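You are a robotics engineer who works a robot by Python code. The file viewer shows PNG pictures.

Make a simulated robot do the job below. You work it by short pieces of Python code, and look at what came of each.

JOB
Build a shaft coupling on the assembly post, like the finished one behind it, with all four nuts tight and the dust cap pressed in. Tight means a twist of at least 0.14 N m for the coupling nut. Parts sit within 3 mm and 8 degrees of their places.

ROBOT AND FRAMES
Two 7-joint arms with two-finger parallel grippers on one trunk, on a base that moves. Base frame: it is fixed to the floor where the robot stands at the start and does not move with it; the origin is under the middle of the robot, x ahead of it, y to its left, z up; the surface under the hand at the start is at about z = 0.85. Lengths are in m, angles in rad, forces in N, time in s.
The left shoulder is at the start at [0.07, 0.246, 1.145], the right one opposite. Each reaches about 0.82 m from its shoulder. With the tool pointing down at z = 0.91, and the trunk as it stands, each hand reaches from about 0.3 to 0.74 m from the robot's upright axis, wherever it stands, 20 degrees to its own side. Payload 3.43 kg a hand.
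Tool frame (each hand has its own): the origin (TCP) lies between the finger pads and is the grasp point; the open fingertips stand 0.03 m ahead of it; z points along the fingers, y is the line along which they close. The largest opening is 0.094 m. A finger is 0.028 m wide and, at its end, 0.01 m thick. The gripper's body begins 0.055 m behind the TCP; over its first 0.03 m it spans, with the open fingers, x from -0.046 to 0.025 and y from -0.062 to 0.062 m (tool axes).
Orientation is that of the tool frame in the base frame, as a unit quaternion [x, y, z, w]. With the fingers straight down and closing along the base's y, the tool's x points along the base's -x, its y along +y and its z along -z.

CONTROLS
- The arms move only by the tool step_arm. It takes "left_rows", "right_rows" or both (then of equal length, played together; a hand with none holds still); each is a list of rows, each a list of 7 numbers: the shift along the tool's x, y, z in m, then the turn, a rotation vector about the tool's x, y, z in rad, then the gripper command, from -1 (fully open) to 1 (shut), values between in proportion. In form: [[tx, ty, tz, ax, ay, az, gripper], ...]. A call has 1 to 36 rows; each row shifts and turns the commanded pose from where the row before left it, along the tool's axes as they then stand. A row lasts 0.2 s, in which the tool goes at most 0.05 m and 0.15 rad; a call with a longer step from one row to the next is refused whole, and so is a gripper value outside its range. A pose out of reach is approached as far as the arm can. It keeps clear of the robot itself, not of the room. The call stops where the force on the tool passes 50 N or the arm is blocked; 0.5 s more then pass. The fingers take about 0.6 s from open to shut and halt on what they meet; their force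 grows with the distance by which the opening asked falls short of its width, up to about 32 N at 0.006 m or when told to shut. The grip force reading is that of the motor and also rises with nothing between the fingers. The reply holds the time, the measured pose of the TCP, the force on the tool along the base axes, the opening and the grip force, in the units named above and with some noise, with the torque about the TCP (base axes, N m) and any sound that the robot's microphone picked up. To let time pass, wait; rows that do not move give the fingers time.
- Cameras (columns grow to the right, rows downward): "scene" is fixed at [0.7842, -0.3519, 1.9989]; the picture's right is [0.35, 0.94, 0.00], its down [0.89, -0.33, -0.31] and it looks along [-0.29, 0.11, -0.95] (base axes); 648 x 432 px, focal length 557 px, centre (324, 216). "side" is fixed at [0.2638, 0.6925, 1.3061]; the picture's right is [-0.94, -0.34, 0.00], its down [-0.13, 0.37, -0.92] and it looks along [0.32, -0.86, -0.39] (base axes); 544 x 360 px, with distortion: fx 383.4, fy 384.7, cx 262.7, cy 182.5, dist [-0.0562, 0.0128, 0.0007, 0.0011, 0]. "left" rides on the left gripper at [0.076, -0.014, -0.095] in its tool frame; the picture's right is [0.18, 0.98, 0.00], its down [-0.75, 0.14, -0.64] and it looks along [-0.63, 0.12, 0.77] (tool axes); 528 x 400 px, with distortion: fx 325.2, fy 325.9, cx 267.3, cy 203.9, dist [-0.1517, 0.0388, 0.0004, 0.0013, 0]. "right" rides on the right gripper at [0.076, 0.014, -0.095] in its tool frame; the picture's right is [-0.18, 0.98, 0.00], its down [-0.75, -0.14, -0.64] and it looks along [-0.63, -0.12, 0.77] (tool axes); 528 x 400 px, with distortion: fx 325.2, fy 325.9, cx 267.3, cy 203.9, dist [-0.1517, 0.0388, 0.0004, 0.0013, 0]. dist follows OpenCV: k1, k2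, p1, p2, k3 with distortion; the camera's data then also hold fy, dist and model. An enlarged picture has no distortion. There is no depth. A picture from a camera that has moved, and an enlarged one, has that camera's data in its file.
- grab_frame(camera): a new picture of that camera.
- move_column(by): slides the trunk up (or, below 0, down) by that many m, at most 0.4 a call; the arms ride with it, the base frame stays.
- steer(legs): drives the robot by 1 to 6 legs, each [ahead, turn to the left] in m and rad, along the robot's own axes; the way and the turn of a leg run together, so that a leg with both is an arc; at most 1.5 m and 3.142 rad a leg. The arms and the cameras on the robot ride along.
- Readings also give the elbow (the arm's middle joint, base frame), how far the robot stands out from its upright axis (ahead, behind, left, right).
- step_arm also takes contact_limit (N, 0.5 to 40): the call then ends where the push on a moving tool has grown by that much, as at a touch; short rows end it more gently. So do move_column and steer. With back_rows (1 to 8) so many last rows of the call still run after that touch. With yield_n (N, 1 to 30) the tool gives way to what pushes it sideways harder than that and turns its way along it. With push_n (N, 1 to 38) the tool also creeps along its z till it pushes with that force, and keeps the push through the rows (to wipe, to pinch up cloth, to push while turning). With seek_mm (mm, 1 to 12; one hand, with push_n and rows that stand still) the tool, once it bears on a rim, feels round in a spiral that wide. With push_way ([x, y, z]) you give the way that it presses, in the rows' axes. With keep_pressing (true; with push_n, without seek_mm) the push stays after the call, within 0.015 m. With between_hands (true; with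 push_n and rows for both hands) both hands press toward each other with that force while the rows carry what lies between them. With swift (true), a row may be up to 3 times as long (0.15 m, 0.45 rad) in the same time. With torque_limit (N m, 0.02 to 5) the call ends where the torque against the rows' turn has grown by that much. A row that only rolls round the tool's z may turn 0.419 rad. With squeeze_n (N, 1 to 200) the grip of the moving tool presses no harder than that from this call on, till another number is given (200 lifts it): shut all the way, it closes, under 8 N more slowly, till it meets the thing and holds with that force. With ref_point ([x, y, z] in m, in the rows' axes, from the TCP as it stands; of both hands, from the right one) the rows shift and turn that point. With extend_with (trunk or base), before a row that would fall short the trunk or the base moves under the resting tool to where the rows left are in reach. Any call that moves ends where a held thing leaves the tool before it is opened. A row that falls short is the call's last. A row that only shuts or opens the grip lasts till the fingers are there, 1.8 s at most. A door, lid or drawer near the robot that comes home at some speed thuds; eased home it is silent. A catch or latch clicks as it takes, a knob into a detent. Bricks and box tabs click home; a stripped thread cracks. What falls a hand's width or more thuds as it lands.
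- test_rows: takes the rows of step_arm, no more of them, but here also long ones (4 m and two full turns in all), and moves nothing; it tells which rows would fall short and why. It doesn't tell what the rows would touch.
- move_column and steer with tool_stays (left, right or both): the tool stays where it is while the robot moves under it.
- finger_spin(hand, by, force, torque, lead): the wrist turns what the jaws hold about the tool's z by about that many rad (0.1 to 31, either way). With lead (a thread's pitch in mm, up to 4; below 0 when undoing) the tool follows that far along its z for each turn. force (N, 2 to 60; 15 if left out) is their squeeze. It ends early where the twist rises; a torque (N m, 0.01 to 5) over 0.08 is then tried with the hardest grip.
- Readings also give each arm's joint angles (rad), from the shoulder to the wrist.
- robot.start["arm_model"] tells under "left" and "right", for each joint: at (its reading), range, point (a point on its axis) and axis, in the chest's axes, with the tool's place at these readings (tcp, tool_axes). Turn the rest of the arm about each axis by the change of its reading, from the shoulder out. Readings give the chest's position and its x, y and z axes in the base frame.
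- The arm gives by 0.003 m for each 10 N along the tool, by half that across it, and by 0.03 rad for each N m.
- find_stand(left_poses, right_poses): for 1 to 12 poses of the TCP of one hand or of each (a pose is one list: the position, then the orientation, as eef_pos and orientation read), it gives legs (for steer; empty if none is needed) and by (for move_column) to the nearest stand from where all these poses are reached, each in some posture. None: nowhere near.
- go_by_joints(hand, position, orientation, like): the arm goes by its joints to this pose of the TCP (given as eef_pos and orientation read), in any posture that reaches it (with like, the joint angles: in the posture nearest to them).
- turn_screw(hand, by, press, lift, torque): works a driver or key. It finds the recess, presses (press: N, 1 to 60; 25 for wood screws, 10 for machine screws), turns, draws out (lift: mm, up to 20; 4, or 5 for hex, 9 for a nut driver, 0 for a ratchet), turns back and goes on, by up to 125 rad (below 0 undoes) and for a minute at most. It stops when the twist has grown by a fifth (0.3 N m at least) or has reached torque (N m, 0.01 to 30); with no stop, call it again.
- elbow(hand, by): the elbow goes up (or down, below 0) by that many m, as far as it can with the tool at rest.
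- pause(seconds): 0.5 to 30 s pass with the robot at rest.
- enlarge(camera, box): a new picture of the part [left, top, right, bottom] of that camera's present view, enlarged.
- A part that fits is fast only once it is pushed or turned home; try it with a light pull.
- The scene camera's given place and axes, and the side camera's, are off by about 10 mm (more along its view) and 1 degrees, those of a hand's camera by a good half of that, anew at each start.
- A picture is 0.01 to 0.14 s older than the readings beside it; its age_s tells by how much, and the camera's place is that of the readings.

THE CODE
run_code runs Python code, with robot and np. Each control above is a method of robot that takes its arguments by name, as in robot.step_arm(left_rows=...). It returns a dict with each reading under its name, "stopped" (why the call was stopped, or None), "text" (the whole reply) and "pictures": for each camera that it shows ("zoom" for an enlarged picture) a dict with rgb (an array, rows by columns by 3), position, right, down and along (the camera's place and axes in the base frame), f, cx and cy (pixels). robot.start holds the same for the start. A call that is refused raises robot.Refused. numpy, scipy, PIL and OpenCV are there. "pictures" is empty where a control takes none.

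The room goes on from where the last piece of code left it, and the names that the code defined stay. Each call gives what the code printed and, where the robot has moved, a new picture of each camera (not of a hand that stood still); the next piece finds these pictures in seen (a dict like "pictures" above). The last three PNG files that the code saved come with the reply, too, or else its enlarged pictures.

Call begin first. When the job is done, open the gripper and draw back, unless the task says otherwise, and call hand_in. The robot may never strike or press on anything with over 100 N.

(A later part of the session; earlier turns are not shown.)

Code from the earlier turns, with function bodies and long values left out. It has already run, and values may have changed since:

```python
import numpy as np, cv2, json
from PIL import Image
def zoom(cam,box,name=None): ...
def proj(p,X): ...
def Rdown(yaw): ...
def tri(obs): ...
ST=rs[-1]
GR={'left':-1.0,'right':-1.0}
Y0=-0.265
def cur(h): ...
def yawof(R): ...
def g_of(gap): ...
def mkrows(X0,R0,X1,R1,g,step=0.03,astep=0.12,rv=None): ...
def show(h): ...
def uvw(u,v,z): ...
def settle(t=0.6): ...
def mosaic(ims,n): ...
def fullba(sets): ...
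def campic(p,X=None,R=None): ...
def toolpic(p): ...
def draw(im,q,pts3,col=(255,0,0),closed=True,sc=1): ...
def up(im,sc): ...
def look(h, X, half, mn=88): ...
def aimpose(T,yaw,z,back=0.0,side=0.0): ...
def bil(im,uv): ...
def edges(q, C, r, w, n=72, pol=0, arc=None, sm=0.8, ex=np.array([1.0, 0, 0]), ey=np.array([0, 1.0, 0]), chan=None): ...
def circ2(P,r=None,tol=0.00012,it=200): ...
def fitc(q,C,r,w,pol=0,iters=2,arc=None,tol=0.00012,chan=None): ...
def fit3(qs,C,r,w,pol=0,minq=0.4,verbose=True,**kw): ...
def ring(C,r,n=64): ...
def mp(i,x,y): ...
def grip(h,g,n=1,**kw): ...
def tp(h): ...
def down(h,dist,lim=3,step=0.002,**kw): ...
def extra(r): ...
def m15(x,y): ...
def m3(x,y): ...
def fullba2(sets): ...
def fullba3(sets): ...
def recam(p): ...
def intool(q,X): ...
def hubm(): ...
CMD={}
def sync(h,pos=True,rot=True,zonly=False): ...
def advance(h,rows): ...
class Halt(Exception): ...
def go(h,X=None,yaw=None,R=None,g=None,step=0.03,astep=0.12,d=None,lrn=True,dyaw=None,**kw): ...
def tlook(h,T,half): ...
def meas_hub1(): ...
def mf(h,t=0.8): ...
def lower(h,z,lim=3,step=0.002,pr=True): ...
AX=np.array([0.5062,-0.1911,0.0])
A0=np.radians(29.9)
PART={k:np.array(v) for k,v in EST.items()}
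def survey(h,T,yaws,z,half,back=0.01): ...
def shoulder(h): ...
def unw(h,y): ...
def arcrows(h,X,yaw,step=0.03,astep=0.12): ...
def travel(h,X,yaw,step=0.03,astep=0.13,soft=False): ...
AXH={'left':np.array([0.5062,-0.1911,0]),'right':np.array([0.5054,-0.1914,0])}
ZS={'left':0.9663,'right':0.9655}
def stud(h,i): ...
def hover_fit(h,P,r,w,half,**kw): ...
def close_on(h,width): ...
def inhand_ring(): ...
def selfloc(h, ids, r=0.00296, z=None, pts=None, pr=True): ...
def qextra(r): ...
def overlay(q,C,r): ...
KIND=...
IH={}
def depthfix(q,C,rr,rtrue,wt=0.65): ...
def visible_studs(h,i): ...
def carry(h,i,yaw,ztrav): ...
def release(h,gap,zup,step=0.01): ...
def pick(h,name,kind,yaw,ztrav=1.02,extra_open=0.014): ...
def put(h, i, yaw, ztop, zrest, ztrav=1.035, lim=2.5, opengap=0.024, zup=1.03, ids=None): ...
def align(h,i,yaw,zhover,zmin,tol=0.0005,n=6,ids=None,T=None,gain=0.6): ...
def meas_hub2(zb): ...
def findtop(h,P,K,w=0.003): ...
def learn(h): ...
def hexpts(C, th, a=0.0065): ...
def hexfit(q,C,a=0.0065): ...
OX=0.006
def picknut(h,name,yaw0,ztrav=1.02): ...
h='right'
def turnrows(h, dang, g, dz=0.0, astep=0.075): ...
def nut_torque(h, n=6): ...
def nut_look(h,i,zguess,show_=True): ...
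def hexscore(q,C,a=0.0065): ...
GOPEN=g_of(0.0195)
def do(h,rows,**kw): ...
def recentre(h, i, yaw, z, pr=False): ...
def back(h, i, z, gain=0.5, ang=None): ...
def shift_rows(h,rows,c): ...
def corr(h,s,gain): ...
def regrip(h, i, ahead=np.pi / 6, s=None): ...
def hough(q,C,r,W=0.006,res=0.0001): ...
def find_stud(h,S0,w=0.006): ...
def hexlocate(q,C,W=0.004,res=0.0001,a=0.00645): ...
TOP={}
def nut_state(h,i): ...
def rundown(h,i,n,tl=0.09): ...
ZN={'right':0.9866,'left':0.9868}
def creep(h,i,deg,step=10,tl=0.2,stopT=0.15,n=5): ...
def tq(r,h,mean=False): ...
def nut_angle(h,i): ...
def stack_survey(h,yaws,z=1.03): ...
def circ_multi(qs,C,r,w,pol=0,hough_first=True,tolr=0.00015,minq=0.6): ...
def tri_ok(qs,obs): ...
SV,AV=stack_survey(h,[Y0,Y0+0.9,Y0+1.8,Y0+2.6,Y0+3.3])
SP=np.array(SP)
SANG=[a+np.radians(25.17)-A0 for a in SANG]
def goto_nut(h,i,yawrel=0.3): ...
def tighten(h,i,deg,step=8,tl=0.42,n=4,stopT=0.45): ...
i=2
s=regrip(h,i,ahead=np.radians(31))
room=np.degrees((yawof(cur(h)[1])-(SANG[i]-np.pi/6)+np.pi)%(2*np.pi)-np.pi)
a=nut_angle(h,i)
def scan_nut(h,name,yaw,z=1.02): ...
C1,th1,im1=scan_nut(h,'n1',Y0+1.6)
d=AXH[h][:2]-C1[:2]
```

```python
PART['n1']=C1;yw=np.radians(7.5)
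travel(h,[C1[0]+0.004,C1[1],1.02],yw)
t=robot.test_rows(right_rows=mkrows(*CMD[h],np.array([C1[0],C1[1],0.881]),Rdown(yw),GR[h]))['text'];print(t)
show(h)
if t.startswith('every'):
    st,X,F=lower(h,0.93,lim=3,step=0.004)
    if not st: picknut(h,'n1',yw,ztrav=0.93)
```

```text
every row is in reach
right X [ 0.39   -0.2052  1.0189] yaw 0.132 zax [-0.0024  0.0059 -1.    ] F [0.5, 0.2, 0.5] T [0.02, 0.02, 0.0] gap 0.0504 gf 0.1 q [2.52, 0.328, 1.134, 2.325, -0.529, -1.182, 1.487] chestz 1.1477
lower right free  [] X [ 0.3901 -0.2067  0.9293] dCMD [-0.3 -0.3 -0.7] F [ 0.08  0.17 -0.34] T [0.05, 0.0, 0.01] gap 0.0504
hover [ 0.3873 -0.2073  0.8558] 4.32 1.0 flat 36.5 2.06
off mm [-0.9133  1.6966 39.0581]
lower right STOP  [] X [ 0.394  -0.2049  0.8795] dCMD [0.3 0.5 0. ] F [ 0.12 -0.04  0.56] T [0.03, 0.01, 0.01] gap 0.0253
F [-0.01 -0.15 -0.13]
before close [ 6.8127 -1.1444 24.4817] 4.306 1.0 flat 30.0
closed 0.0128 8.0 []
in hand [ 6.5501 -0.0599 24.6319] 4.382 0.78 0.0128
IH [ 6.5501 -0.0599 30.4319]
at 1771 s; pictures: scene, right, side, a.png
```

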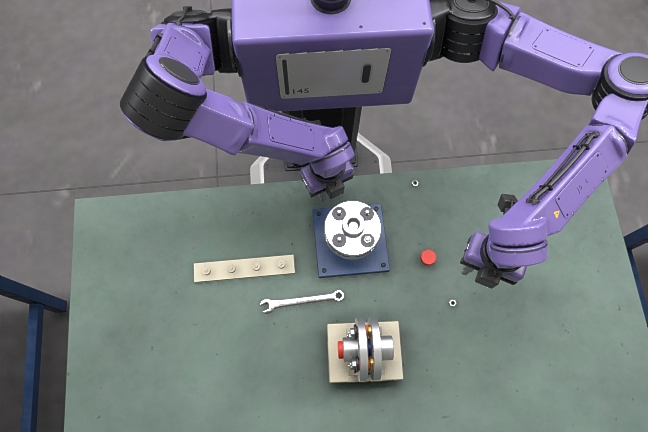

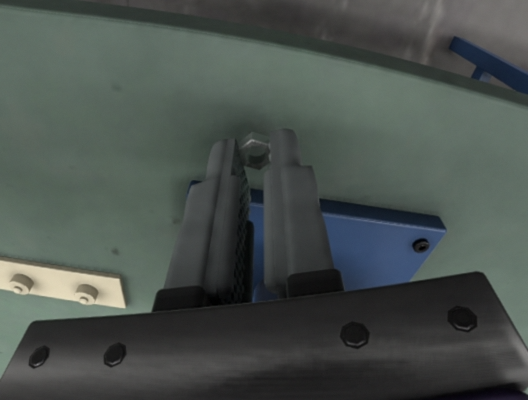

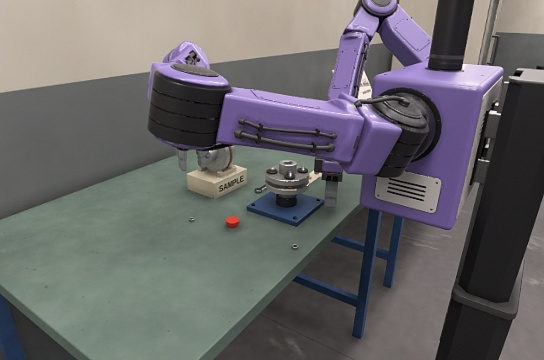

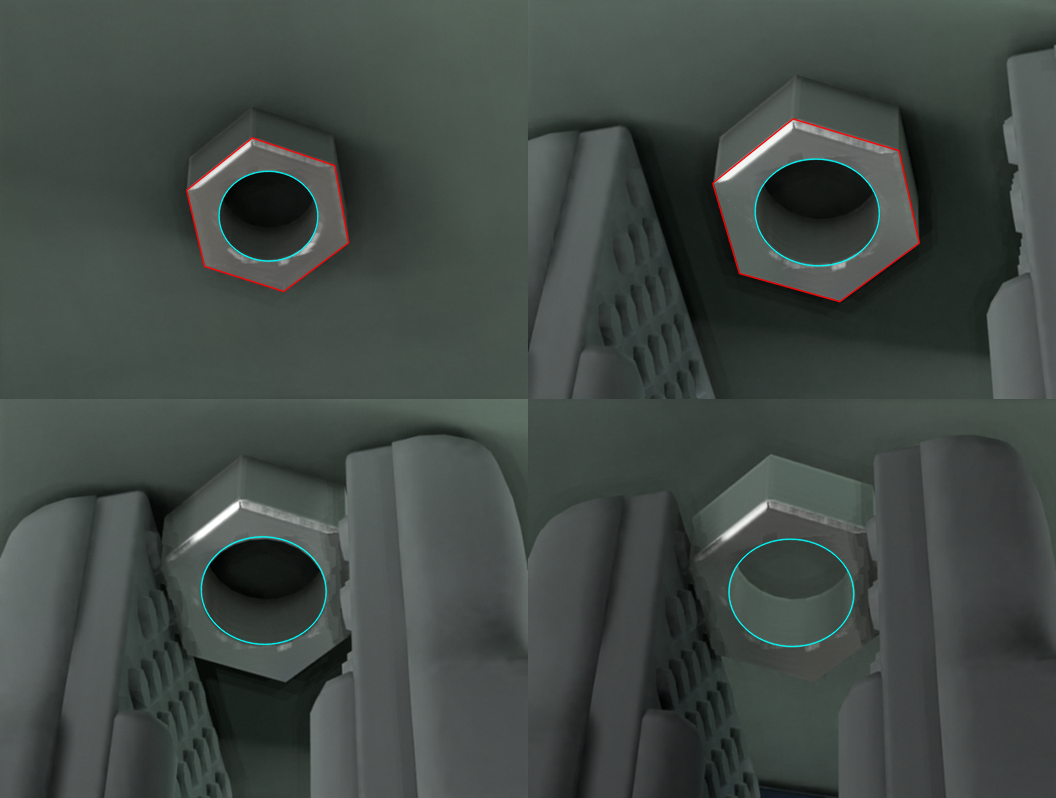

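```python
def update_map(h,ids):
    global SANG
    P={}
    for j in ids:
        q,C,rr,ql=find_stud(h,stud(h,j),0.004)
        if ql>0.7 and abs(rr-0.00296)<0.00012: P[j]=C
    if len(P)<2: print('map not updated',list(P));return
    js=list(P);A=np.array([stud(h,j)[:2] for j in js]);B=np.array([P[j][:2] for j in js]);A-=A.mean(0);B-=B.mean(0)
    d=np.arctan2((A[:,0]*B[:,1]-A[:,1]*B[:,0]).sum(),(A*B).sum())
    SANG=[a+d for a in SANG];print('map turned by',round(np.degrees(d),2),'now',round(np.degrees(SANG[2]),2),js)
def set_nut(h,i):
    yw=SANG[i]+np.pi/6-0.02
    if CMD[h][0][2]<1.018: go(h,[None,None,1.02],step=0.02)
    tg=stud(h,i)-Rdown(SANG[i]).apply(IH[h])
    travel(h,[tg[0],tg[1],1.025],SANG[i],step=0.025);settle(1.0)
    update_map(h,[i,(i+1)%4,(i+3)%4])
    yw=SANG[i]+np.pi/6
    zc=ZS[h]+IH[h][2]
    e=align(h,i,yw,zc+0.006,zc+0.0015,tol=0.00045)
    im0=tlook(h,[OX,0,0.03],0.015)['rgb']
    st,X,F=lower(h,zc-0.009,lim=2,step=0.0007)
    print('nut bottom below stud top mm',round((zc-X[2])*1000,2))
    im1=tlook(h,[OX,0,0.028],0.015)['rgb'];Image.fromarray(mosaic([im0,im1],2)).save('b.png')
    if not st or zc-X[2]<0.0038: raise Halt('nut not on')
def first_turns(h,i,n=2):
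    TOP[i]=0.0011
    for k in range(n):
        if k: 
            grip(h,GOPEN);settle(0.5);s=regrip(h,i);print('top',round(s['top']*1000,1),s['src'],(s['t']*1000).round(1),round(np.degrees(s['rel'])))
        grip(h,1.0,n=2,squeeze_n=12)
        r=do(h,[[0]*6+[1.0]]*2+turnrows(h,np.pi/3,1.0),push_n=3,torque_limit=0.15)
        F,T=nut_torque(h,2);sync(h,rot=bool(r['stopped']));CMD[h][0][2]-=0.0003*F[2];print('F',F,'T',round(T,3),qextra(r));TOP[i]-=0.0002
        if r['stopped']: raise Halt(r['stopped'])
    grip(h,GOPEN);settle(0.5)
i=0
go(h,[None,None,1.025],step=0.02);travel(h,uvw(0.49,-0.12,1.025),Y0+1.2)
set_nut(h,i);first_turns(h,i)
r=rundown(h,i,4)
```

```text
map turned by -0.55 now 24.62 [0, 1, 3]
  selfloc n 1 true-CMD [ 0.09 -0.1  -0.03] true-read [-0.26 -0.17  0.18] tilt [-0.0003 -0.0019]
  err mm [ 0.11 -0.19  5.89]
lower right STOP  [] X [ 0.4663 -0.2137  0.9955] dCMD [-0.2 -0.4  0. ] F [-0.88 -0.2  -0.46] T [-0.02, 0.04, 0.03] gap 0.0128
nut bottom below stud top mm 0.8
Traceback (most recent call last):
  File "code90", line 37, in <module>
    set_nut(h,i);first_turns(h,i)
    ~~~~~~~^^^^^
  File "code90", line 24, in set_nut
    if not st or zc-X[2]<0.0038: raise Halt('nut not on')
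                                 ^^^^^^^^^^^^^^^^^^^^^^^^
Halt: nut not on
at 1789 s; pictures: scene, right, side, b.png
```

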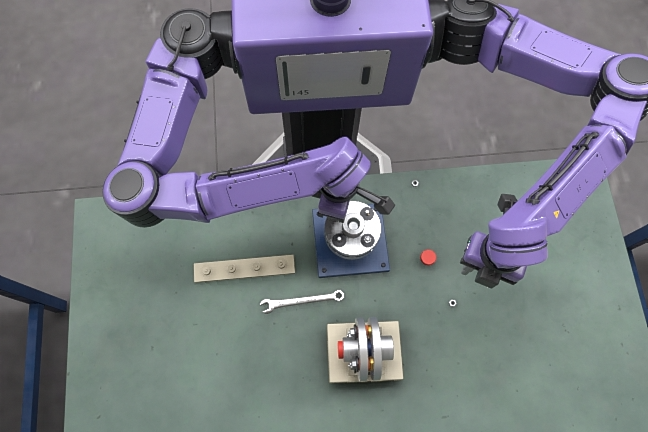

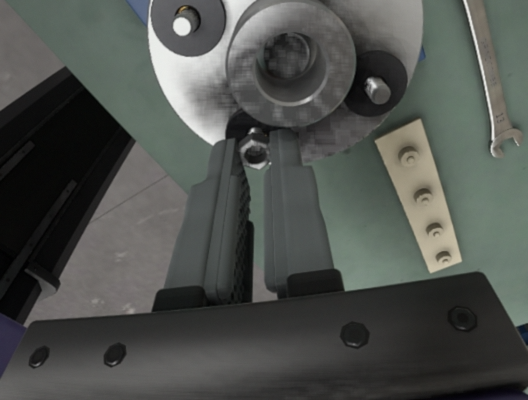

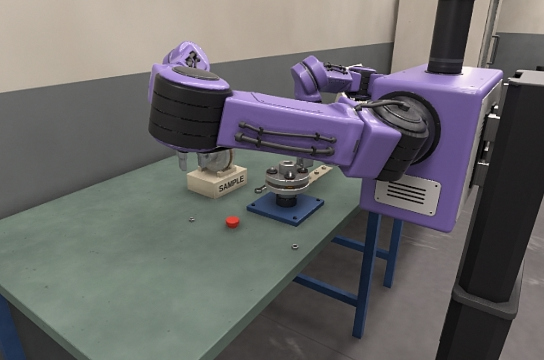

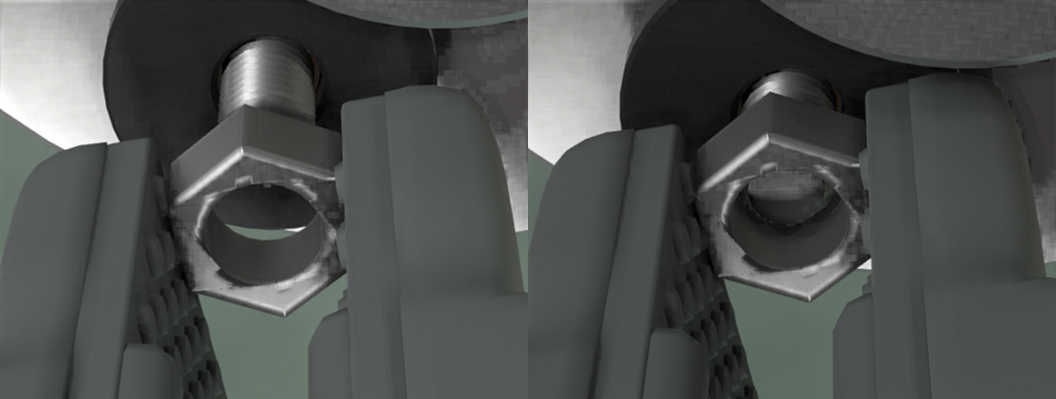

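```python
def sink_nut(h,i):
    zc=ZS[h]+IH[h][2]
    for k in range(3):
        st,X,F=lower(h,zc-0.009,lim=3,step=0.0007)
        print('nut bottom below stud top mm',round((zc-X[2])*1000,2))
        if zc-X[2]>0.0042: break
    Image.fromarray(tlook(h,[OX,0,0.028],0.015)['rgb']).save('b.png')
    if not st or zc-X[2]<0.0042: raise Halt('nut not on')
sink_nut(h,i);first_turns(h,i)
r=rundown(h,i,4)
```

```text
lower right STOP  [] X [ 0.4663 -0.2138  0.9902] dCMD [-0.2 -0.5  0. ] F [-1.09 -0.33 -0.35] T [-0.01, 0.06, -0.01] gap 0.0128
nut bottom below stud top mm 6.15
F [-1.475 -0.49   3.28 ] T 0.024 []
top 0.3 stud [ 6.4 -0.3 23.7] 0
F [-1.515 -1.315  3.145] T -0.001 []
0 stud 0.86 top 0.1 t [ 6.2 -0.7] rel 2 gap 0.0126 0.0125 turned 60 F [ 2.  -0.1  0.1] T -0.001 q2 0.414 
1 stud 0.88 top -0.1 t [ 5.9 -0.3] rel 0 gap 0.0128 0.0128 turned 60 F [-1.2  0.8 -1.6] T 0.026 q2 0.415 
2 stud 0.9 top -0.3 t [6.1 0.1] rel 0 gap 0.0126 0.0126 turned 60 F [-1.  -1.2  0.2] T 0.013 q2 0.41 
3 stud 0.89 top -0.5 t [7.  0.7] rel 2 gap 0.0128 0.0127 turned 60 F [-0.2  1.   0.1] T 0.013 q2 0.415
at 1849 s; pictures: scene, right, side, b.png, a.png
```

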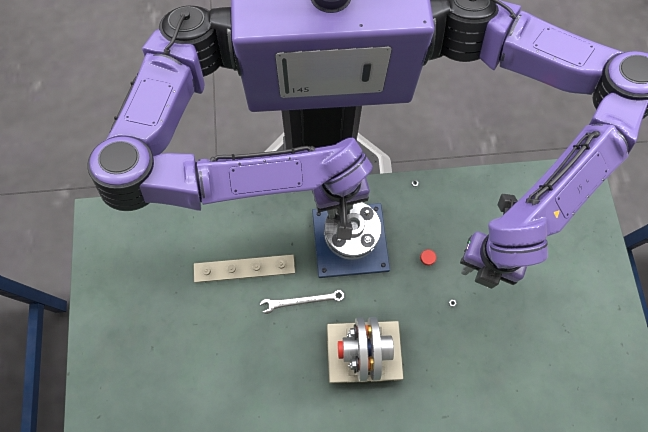

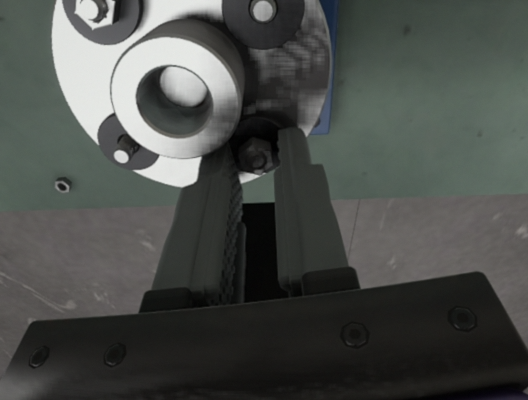

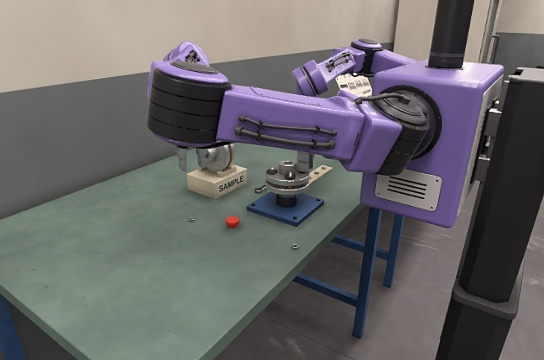

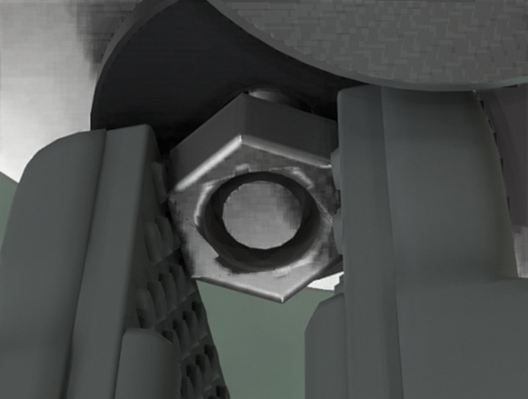

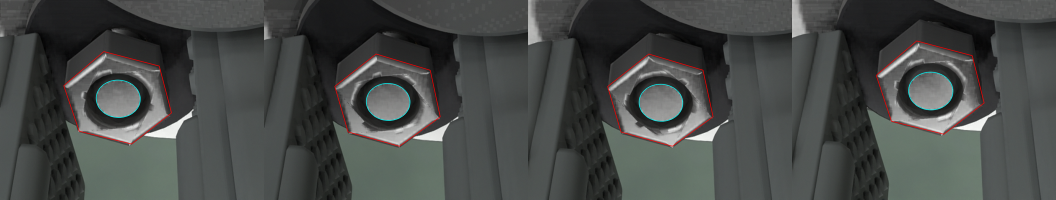

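```python
r=rundown(h,i,12);print(TOP)
```

```text
0 stud 0.93 top -0.7 t [6.  0.5] rel 0 gap 0.0125 0.0124 turned 60 F [ 2.2  0.5 -0.1] T -0.014 q2 0.414 
1 stud 0.91 top -1.0 t [ 6.2 -0. ] rel 0 gap 0.0128 0.0127 turned 60 F [ 2.4 -1.2  0.9] T -0.009 q2 0.41 
2 stud 0.89 top -1.2 t [ 6.6 -0.6] rel 2 gap 0.0127 0.0126 turned 60 F [-1.   0.  -2.7] T 0.005 q2 0.41 
3 stud 0.93 top -1.3 t [5.9 0.4] rel 0 gap 0.0129 0.0128 turned 60 F [1.1 2.3 0.6] T -0.004 q2 0.417 
4 stud 0.95 top -1.6 t [6.3 0.2] rel 0 gap 0.0126 0.0126 turned 60 F [ 1.1 -1.9 -0. ] T 0.001 q2 0.41 
5 stud 0.93 top -1.8 t [6.7 0.4] rel 2 gap 0.0125 0.0125 turned 60 F [-0.7  0.1 -1.7] T -0.015 q2 0.408 
6 stud 0.93 top -1.9 t [6.6 0.3] rel 0 gap 0.0128 0.0127 turned 60 F [ 2.   0.1 -0.1] T -0.002 q2 0.408 
7 stud 0.94 top -2.2 t [ 7. -0.] rel 0 gap 0.0125 0.0124 turned 60 F [ 0.2 -1.9 -0.2] T -0.012 q2 0.405 
8 stud 0.94 top -2.4 t [ 7.2 -0. ] rel 2 gap 0.0126 0.0126 turned 60 F [1.  2.4 0.4] T -0.018 q2 0.419 
9 stud 0.93 top -2.6 t [ 6.5 -0.3] rel 0 gap 0.0127 0.0126 turned 60 F [ 1.7 -2.9  1.2] T -0.013 q2 0.403 
10 stud 0.94 top -2.8 t [6.5 0. ] rel 0 gap 0.0125 0.0124 turned 60 F [ 2.4 -0.5  0.9] T -0.014 q2 0.414 
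11 stud 0.92 top -3.0 t [ 6.  -0.3] rel 2 gap 0.0127 0.0127 turned 60 F [ 0.1 -0.7  0.3] T 0.004 q2 0.405 
{2: np.float64(-0.003925000000000013), 0: np.float64(-0.003207821103930105)}
at 1973 s; pictures: scene, side, a.png
```

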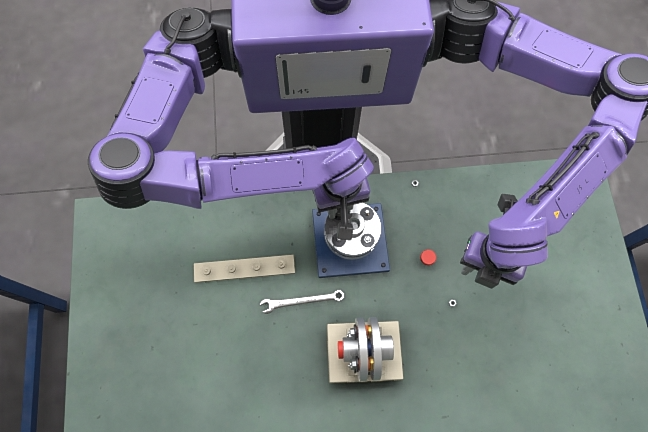

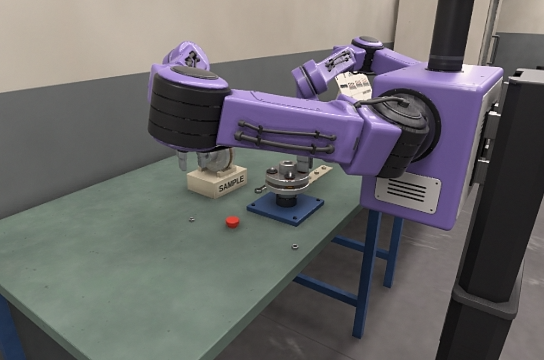

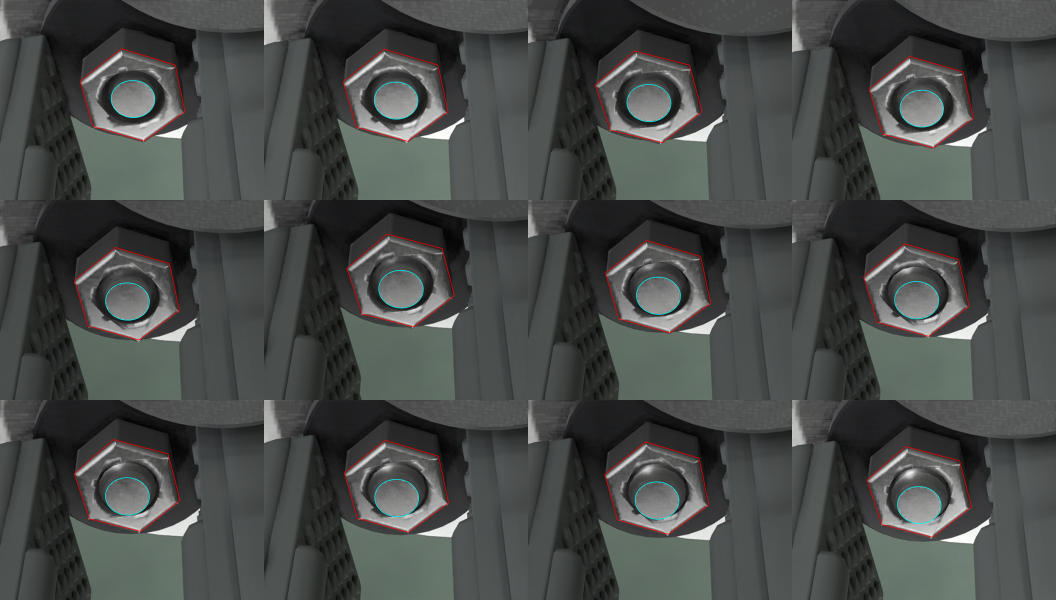

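```python
import inspect
print(h,i,TOP,np.degrees(SANG) if not isinstance(SANG,dict) else {k:np.degrees(v) for k,v in SANG.items()})
show('right')
```

```text
right 0 {2: np.float64(-0.003925000000000013), 0: np.float64(-0.003207821103930105)} [204.6162 -65.3838  24.6162 114.6162]
right X [ 0.4652 -0.2071  0.9875] yaw 3.034 zax [ 0.0017 -0.0061 -1.    ] F [-0.6, 0.3, 0.1] T [0.0, -0.02, -0.04] gap 0.0198 gf 0.1 q [1.836, 0.405, 1.45, 2.098, -0.836, -1.737, -1.114] chestz 1.146
at 1973 s; pictures: none, as the robot has not moved
```

```python
h='right';i=0
r=rundown(h,i,4)
print(TOP)
```

```text
0 stud 0.96 top -3.2 t [6.5 0.6] rel 0 gap 0.0131 0.013 turned 60 F [ 2.6 -0.   0.5] T 0.004 q2 0.41 
1 stud 0.92 top -3.4 t [ 6.3 -0.4] rel 0 gap 0.0126 0.0125 turned 60 F [ 1.9 -0.5  0.6] T -0.008 q2 0.405 
2 stud 0.95 top -3.6 t [ 7.  -0.3] rel 2 gap 0.013 0.013 turned 60 F [-0.4  0.9  0.3] T 0.009 q2 0.412 
3 stud 0.96 top -3.8 t [ 6.5 -0.6] rel 0 gap 0.0124 0.0123 turned 60 F [2.5 0.4 0.6] T 0.006 q2 0.414 
{2: np.float64(-0.003925000000000013), 0: np.float64(-0.004035079885702357)}
at 2012 s; pictures: scene, side, a.png
```

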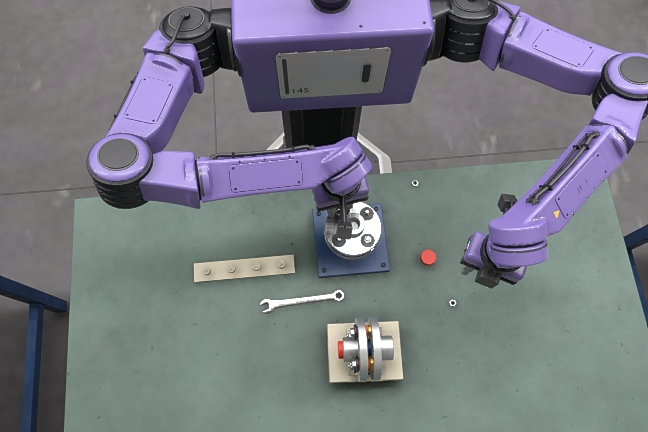

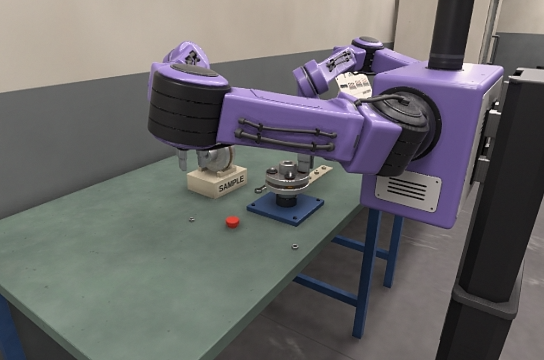

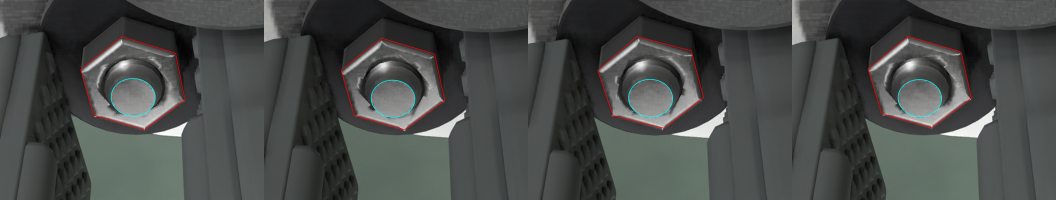

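```python
r=rundown(h,i,4)
print(TOP)
```

```text
0 stud 0.95 top -4.0 t [5.7 0.5] rel 0 gap 0.0128 0.0128 turned 60 F [1.3 2.7 0.7] T 0.019 q2 0.41 
1 stud 0.95 top -4.2 t [ 5.5 -0. ] rel 2 gap 0.0126 0.0125 turned 27 F [-0.2 -0.7  0.4] T -0.017 q2 0.429 stopped in row 8 (right hand): the torque grew by the amount asked; the commanded pose is now the measured one
{2: np.float64(-0.003925000000000013), 0: np.float64(-0.004295429088242907)}
at 2032 s; pictures: scene, right, side, a.png
```

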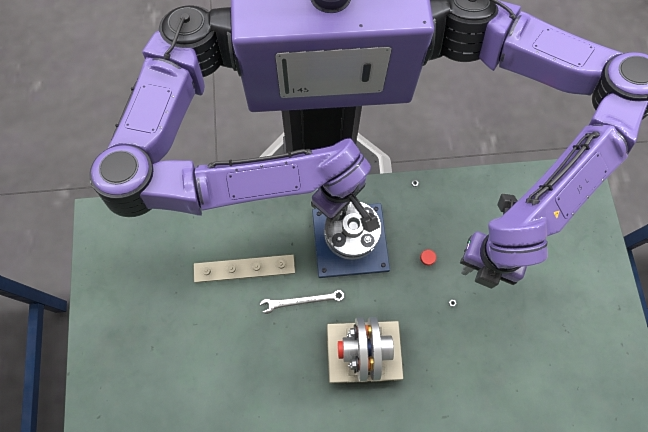

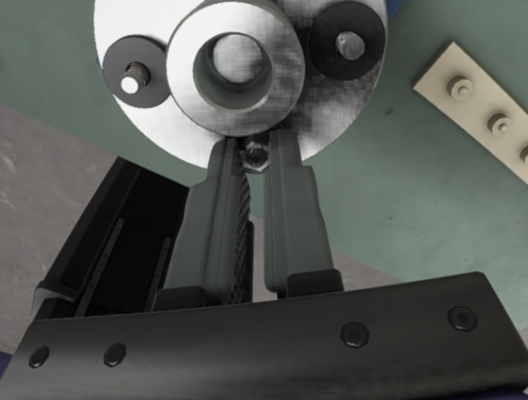

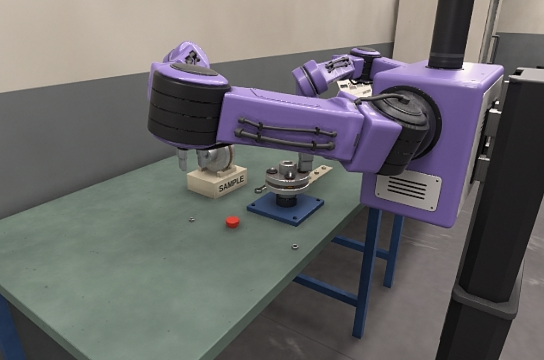

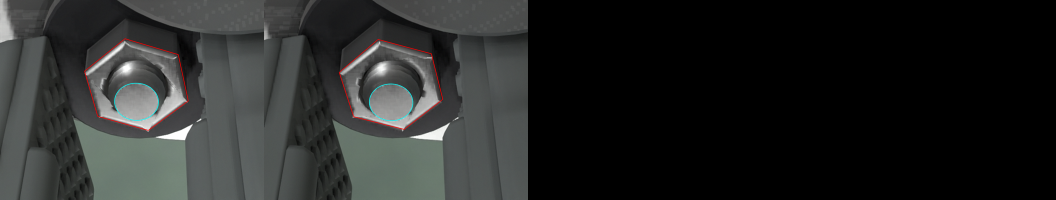

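```python
grip(h,GOPEN);settle(0.5)
s=nut_state(h,i);print(round(s['top']*1000,2),np.degrees(s['rel']),np.degrees(yawof(CMD[h][1])-SANG[i])%360)
s=regrip(h,i);print(round(s['top']*1000,2),np.degrees(s['rel']),s['t']*1000,np.degrees(yawof(CMD[h][1])-SANG[i])%360)
grip(h,1.0,squeeze_n=12);grip(h,1.0,n=3,squeeze_n=200)
F,T=nut_torque(h,4);print(F,T,ST[h+'_finger_gap'])
room=np.degrees((yawof(CMD[h][1])-(SANG[i]-np.pi/6)+np.pi)%(2*np.pi)-np.pi);print('room',room)
out,r=tighten(h,i,min(room,30),step=5,tl=0.3,stopT=0.3)
```

```text
-4.2 0.6727973984196313 2.708545017945994
-4.2 0.6734762268063537 [ 5.2579  0.0583 28.4515] 2.703905300082795
[-0.3275 -0.2825  0.285 ] 0.005525009181350593 0.0123
room 32.70390530008284
   hand 5.1 nut 54.1 lag 1.7 [ 0.1  2.8 -0.3] first 0.07 rest 0.017 0.0123 []
   hand 9.9 nut 49.8 lag 2.3 [-1.6  1.7  0. ] first 0.14 rest 0.046 0.0123 []
   hand 15.0 nut 44.8 lag 2.4 [-0.5  2.4 -0.7] first 0.05 rest 0.02 0.0123 []
   hand 19.9 nut 41.4 lag 4.0 [1.2 0.1 0.2] first 0.04 rest 0.0 0.0123 []
   hand 25.0 nut 40.7 lag 8.3 [ 1.9 -0.4  0.2] first 0.14 rest 0.045 0.0123 []
   hand 30.1 nut 27.1 lag -0.3 [2. 0. 0.] first 0.12 rest 0.042 0.0123 []
at 2060 s; pictures: scene, right, side, 3400_zoom.png, 3407_zoom.png, 3414_zoom.png
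```

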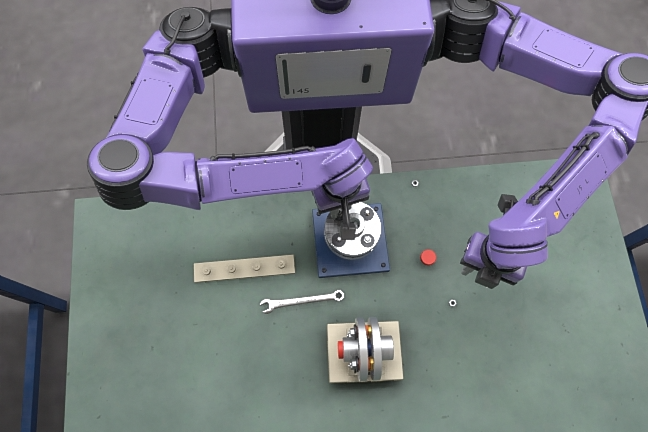

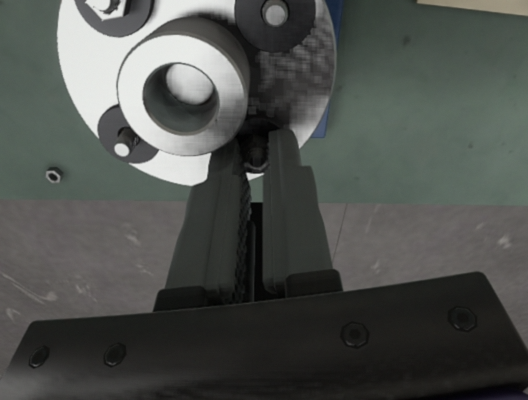

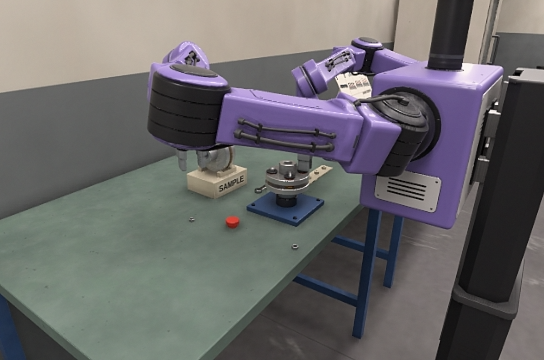

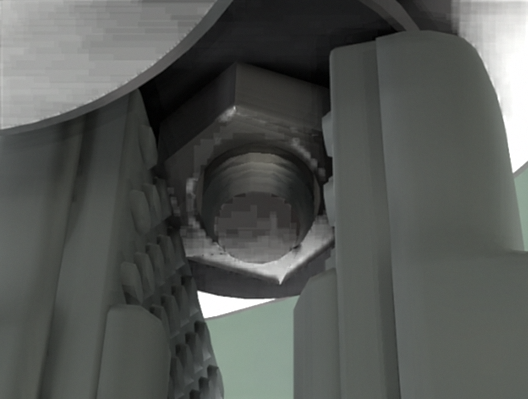

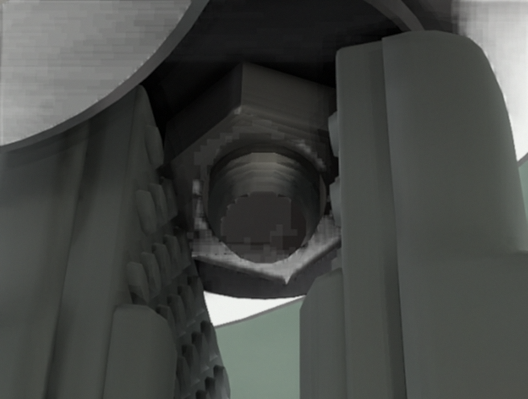

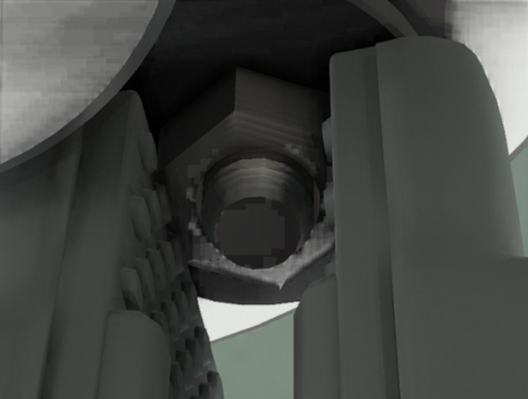

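```python
def hardstroke(h,i,step=10,tl=0.42,stopT=0.45,maxdeg=60):
    grip(h,GOPEN);settle(0.5)
    s=regrip(h,i);print('top',round(s['top']*1000,2),s['src'],'rel',round(np.degrees(s['rel']),1),(s['t']*1000).round(1))
    grip(h,1.0,squeeze_n=12);grip(h,1.0,n=3,squeeze_n=200)
    room=np.degrees((yawof(CMD[h][1])-(SANG[i]-np.pi/6)+np.pi)%(2*np.pi)-np.pi);print('room',round(room,1),'gap',ST[h+'_finger_gap'])
    return tighten(h,i,min(room,maxdeg),step=step,tl=tl,stopT=stopT)
out,r=hardstroke(h,i)
```

```text
top -4.4 stud rel 0.1 [ 6.1  0.4 28.7]
room 63.3 gap 0.0122
   hand 10.1 nut 19.8 lag 2.0 [-1.   0.1  0.4] first 0.17 rest 0.068 0.0122 []
   hand 19.7 nut 10.4 lag 2.2 [ 1.5 -0.2  0.8] first 0.18 rest 0.047 0.0122 []
   hand 29.9 nut 0.8 lag 2.8 [ 1.3 -0.3  0.1] first 0.05 rest 0.05 0.0121 []
   hand 39.8 nut 52.3 lag 4.2 [ 1.7 -0.1  0.1] first 0.22 rest 0.084 0.0123 []
   hand 50.0 nut 38.0 lag 0.1 [ 0.9 -2.7 -0.1] first 0.2 rest 0.087 0.0123 []
   hand 59.8 nut 35.2 lag 7.1 [ 3.6 -0.7 -0.5] first 0.26 rest 0.108 0.0123 []
at 2089 s; pictures: scene, side, 3453_zoom.png, 3460_zoom.png, 3467_zoom.png
```

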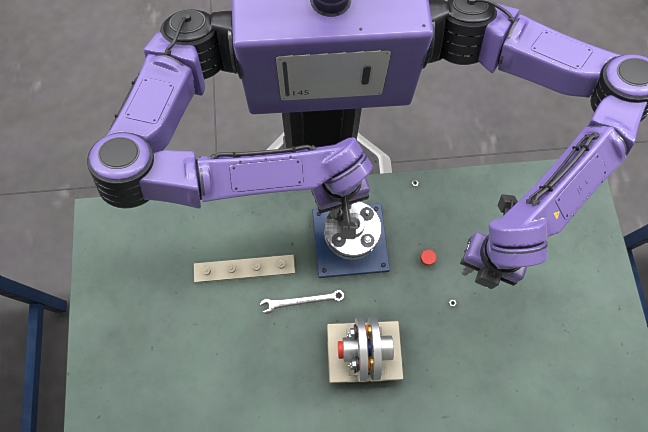

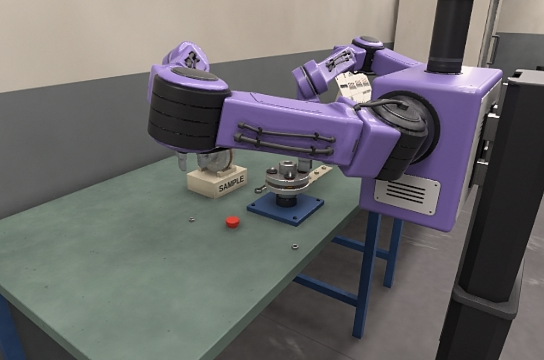

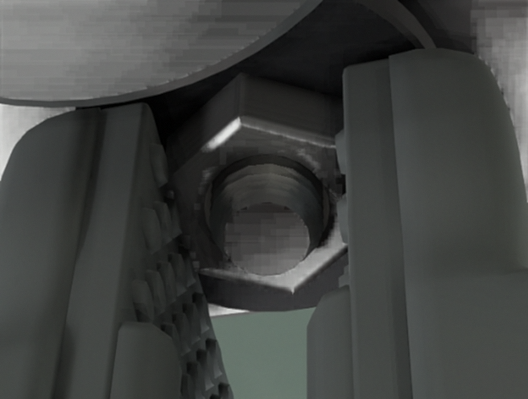

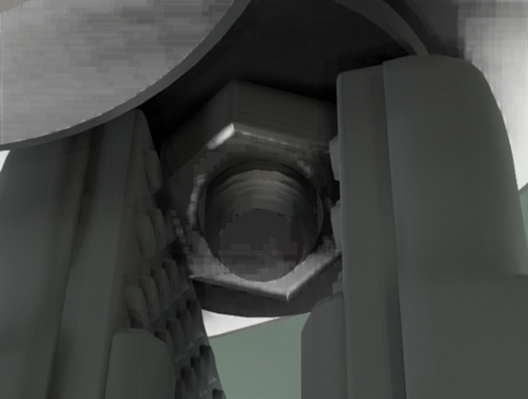

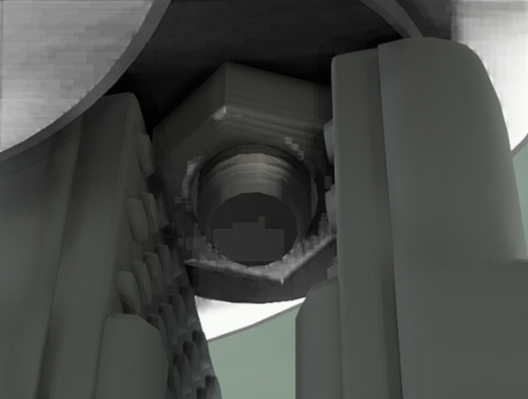

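```python
out,r=hardstroke(h,i)
```

```text
top -4.5 stud rel 1.9 [ 6.  -0.1 28.1]
room 5.6 gap 0.0124
   hand 5.6 nut 34.3 lag 9.7 [-0.1 -0.5  2.8] first 0.16 rest 0.108 0.0121 []
at 2098 s; pictures: scene, right, side, 3472_zoom.png, 3476_zoom.png, 3485_zoom.png
```

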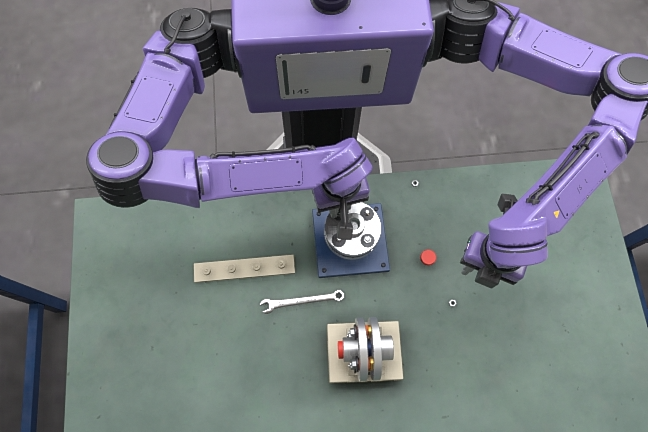

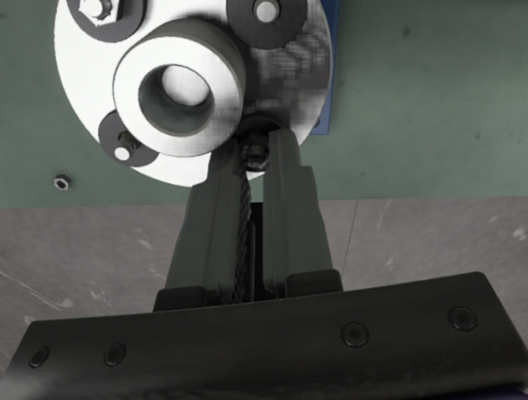

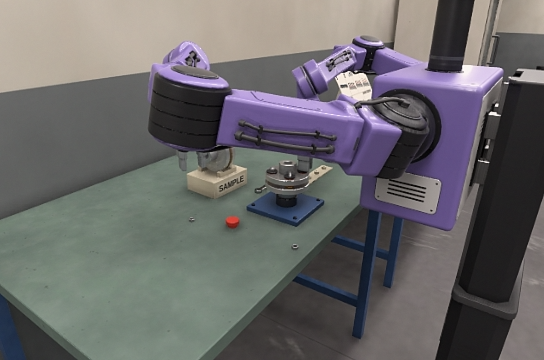

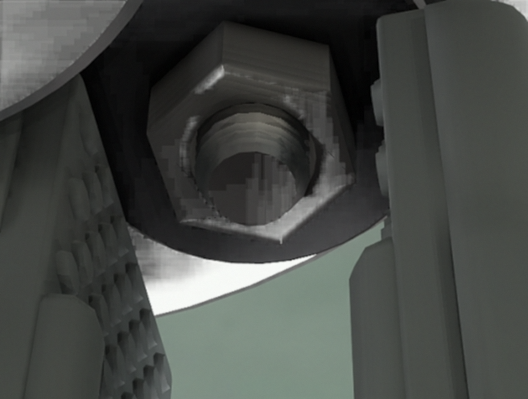

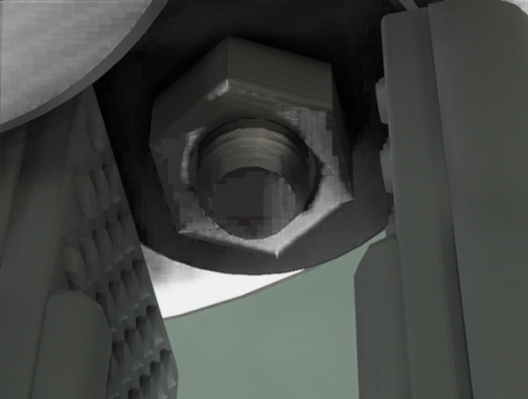

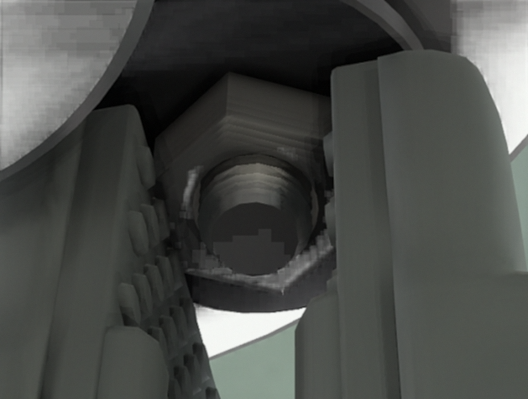

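```python
def hardstroke(h,i,step=10,tl=0.42,stopT=0.45,maxdeg=60,ahead=np.pi/6,end=30):
    grip(h,GOPEN);settle(0.5)
    s=regrip(h,i,ahead=ahead);print('top',round(s['top']*1000,2),s['src'],'rel',round(np.degrees(s['rel']),1),(s['t']*1000).round(1))
    grip(h,1.0,squeeze_n=12);grip(h,1.0,n=3,squeeze_n=200)
    room=np.degrees((yawof(CMD[h][1])-(SANG[i]-np.radians(end))+np.pi)%(2*np.pi)-np.pi);print('room',round(room,1),'gap',ST[h+'_finger_gap'])
    return tighten(h,i,min(room,maxdeg),step=step,tl=tl,stopT=stopT)
out,r=hardstroke(h,i,ahead=np.radians(33))
```

```text
top -4.5 stud rel -5.9 [ 5.4 -0.2 28.4]
room 9.4 gap 0.0123
   hand 8.8 nut 29.7 lag 4.9 [-2.4  1.   0. ] first 0.18 rest 0.078 0.0121 []
at 2106 s; pictures: scene, side, 3490_zoom.png, 3494_zoom.png, 3503_zoom.png
```

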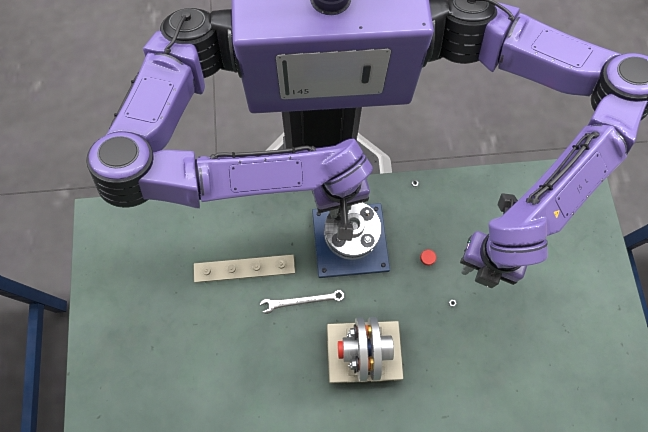

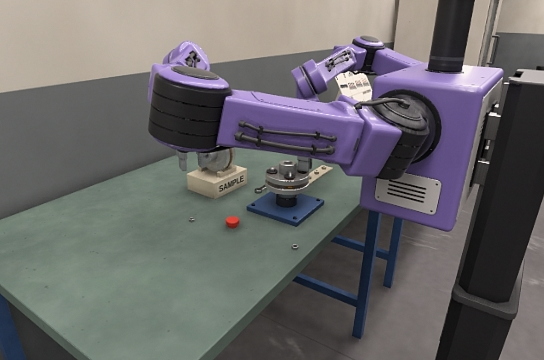

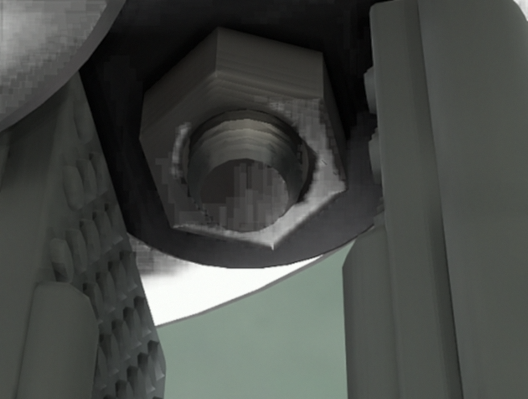

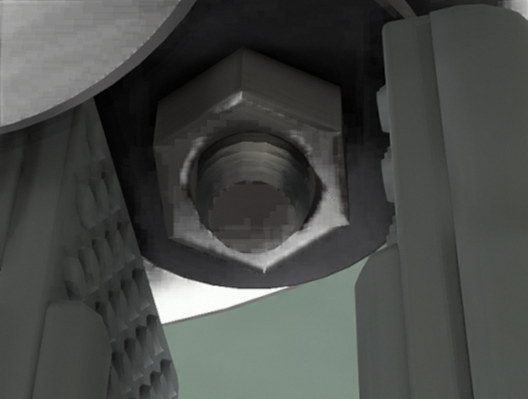

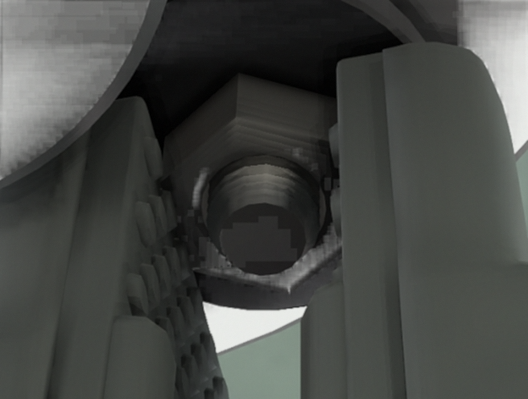

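```python
grip(h,GOPEN);settle(0.5)
s=nut_state(h,i);print(np.degrees(s['rel']),np.degrees(yawof(CMD[h][1])-SANG[i])%360-360, np.degrees(s['flat'])%60)
Image.fromarray(s['im']).save('b.png')
```

```text
9.670670359737178 -30.057341250934655 34.0
at 2108 s; pictures: scene, right, side, b.png
```

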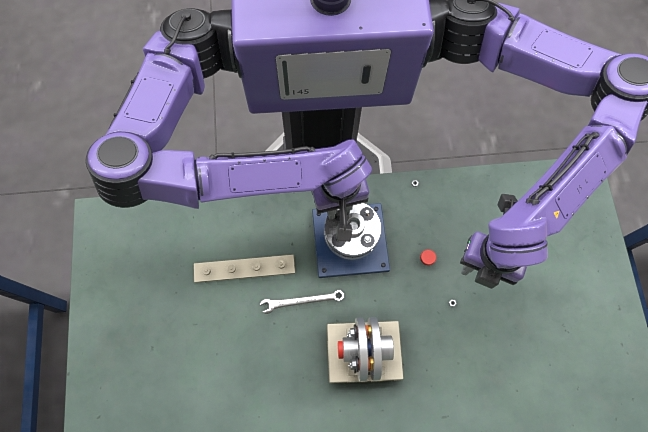

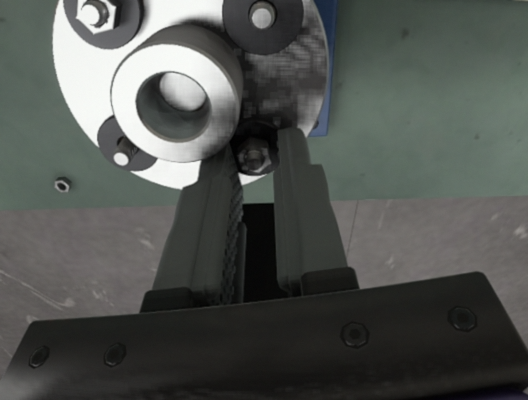

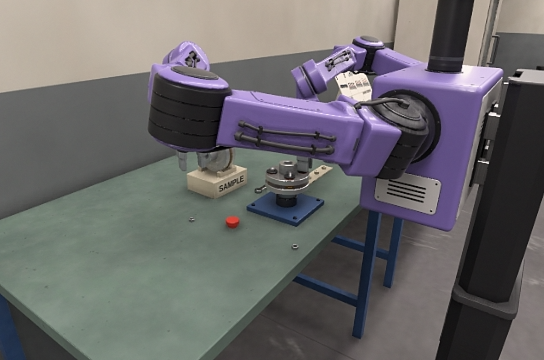

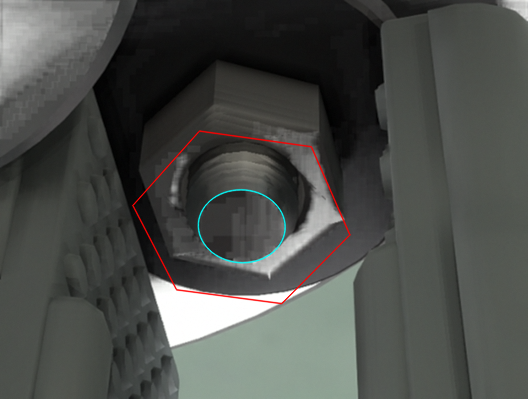

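```python
IH[h]=np.array([OX,0,0.03])
r=do(h,turnrows(h,-np.radians(60),GOPEN,astep=0.13));settle(0.7);print(r['stopped'],mf(h))
s=nut_state(h,i);print(s['src'],s['hs'],s['top'],s['t'],np.degrees(s['rel']),np.degrees(yawof(CMD[h][1])-SANG[i])%360, np.degrees(s['flat'])%60)
Image.fromarray(s['im']).save('b.png')
```

```text
None [-0.16 -0.31  0.13]
hex 0.89853275 -0.002170335798117452 [0.0076 0.0003 0.0271] 3.4518050890830954 29.940547771041167 28.0
at 2111 s; pictures: scene, right, side, b.png
```

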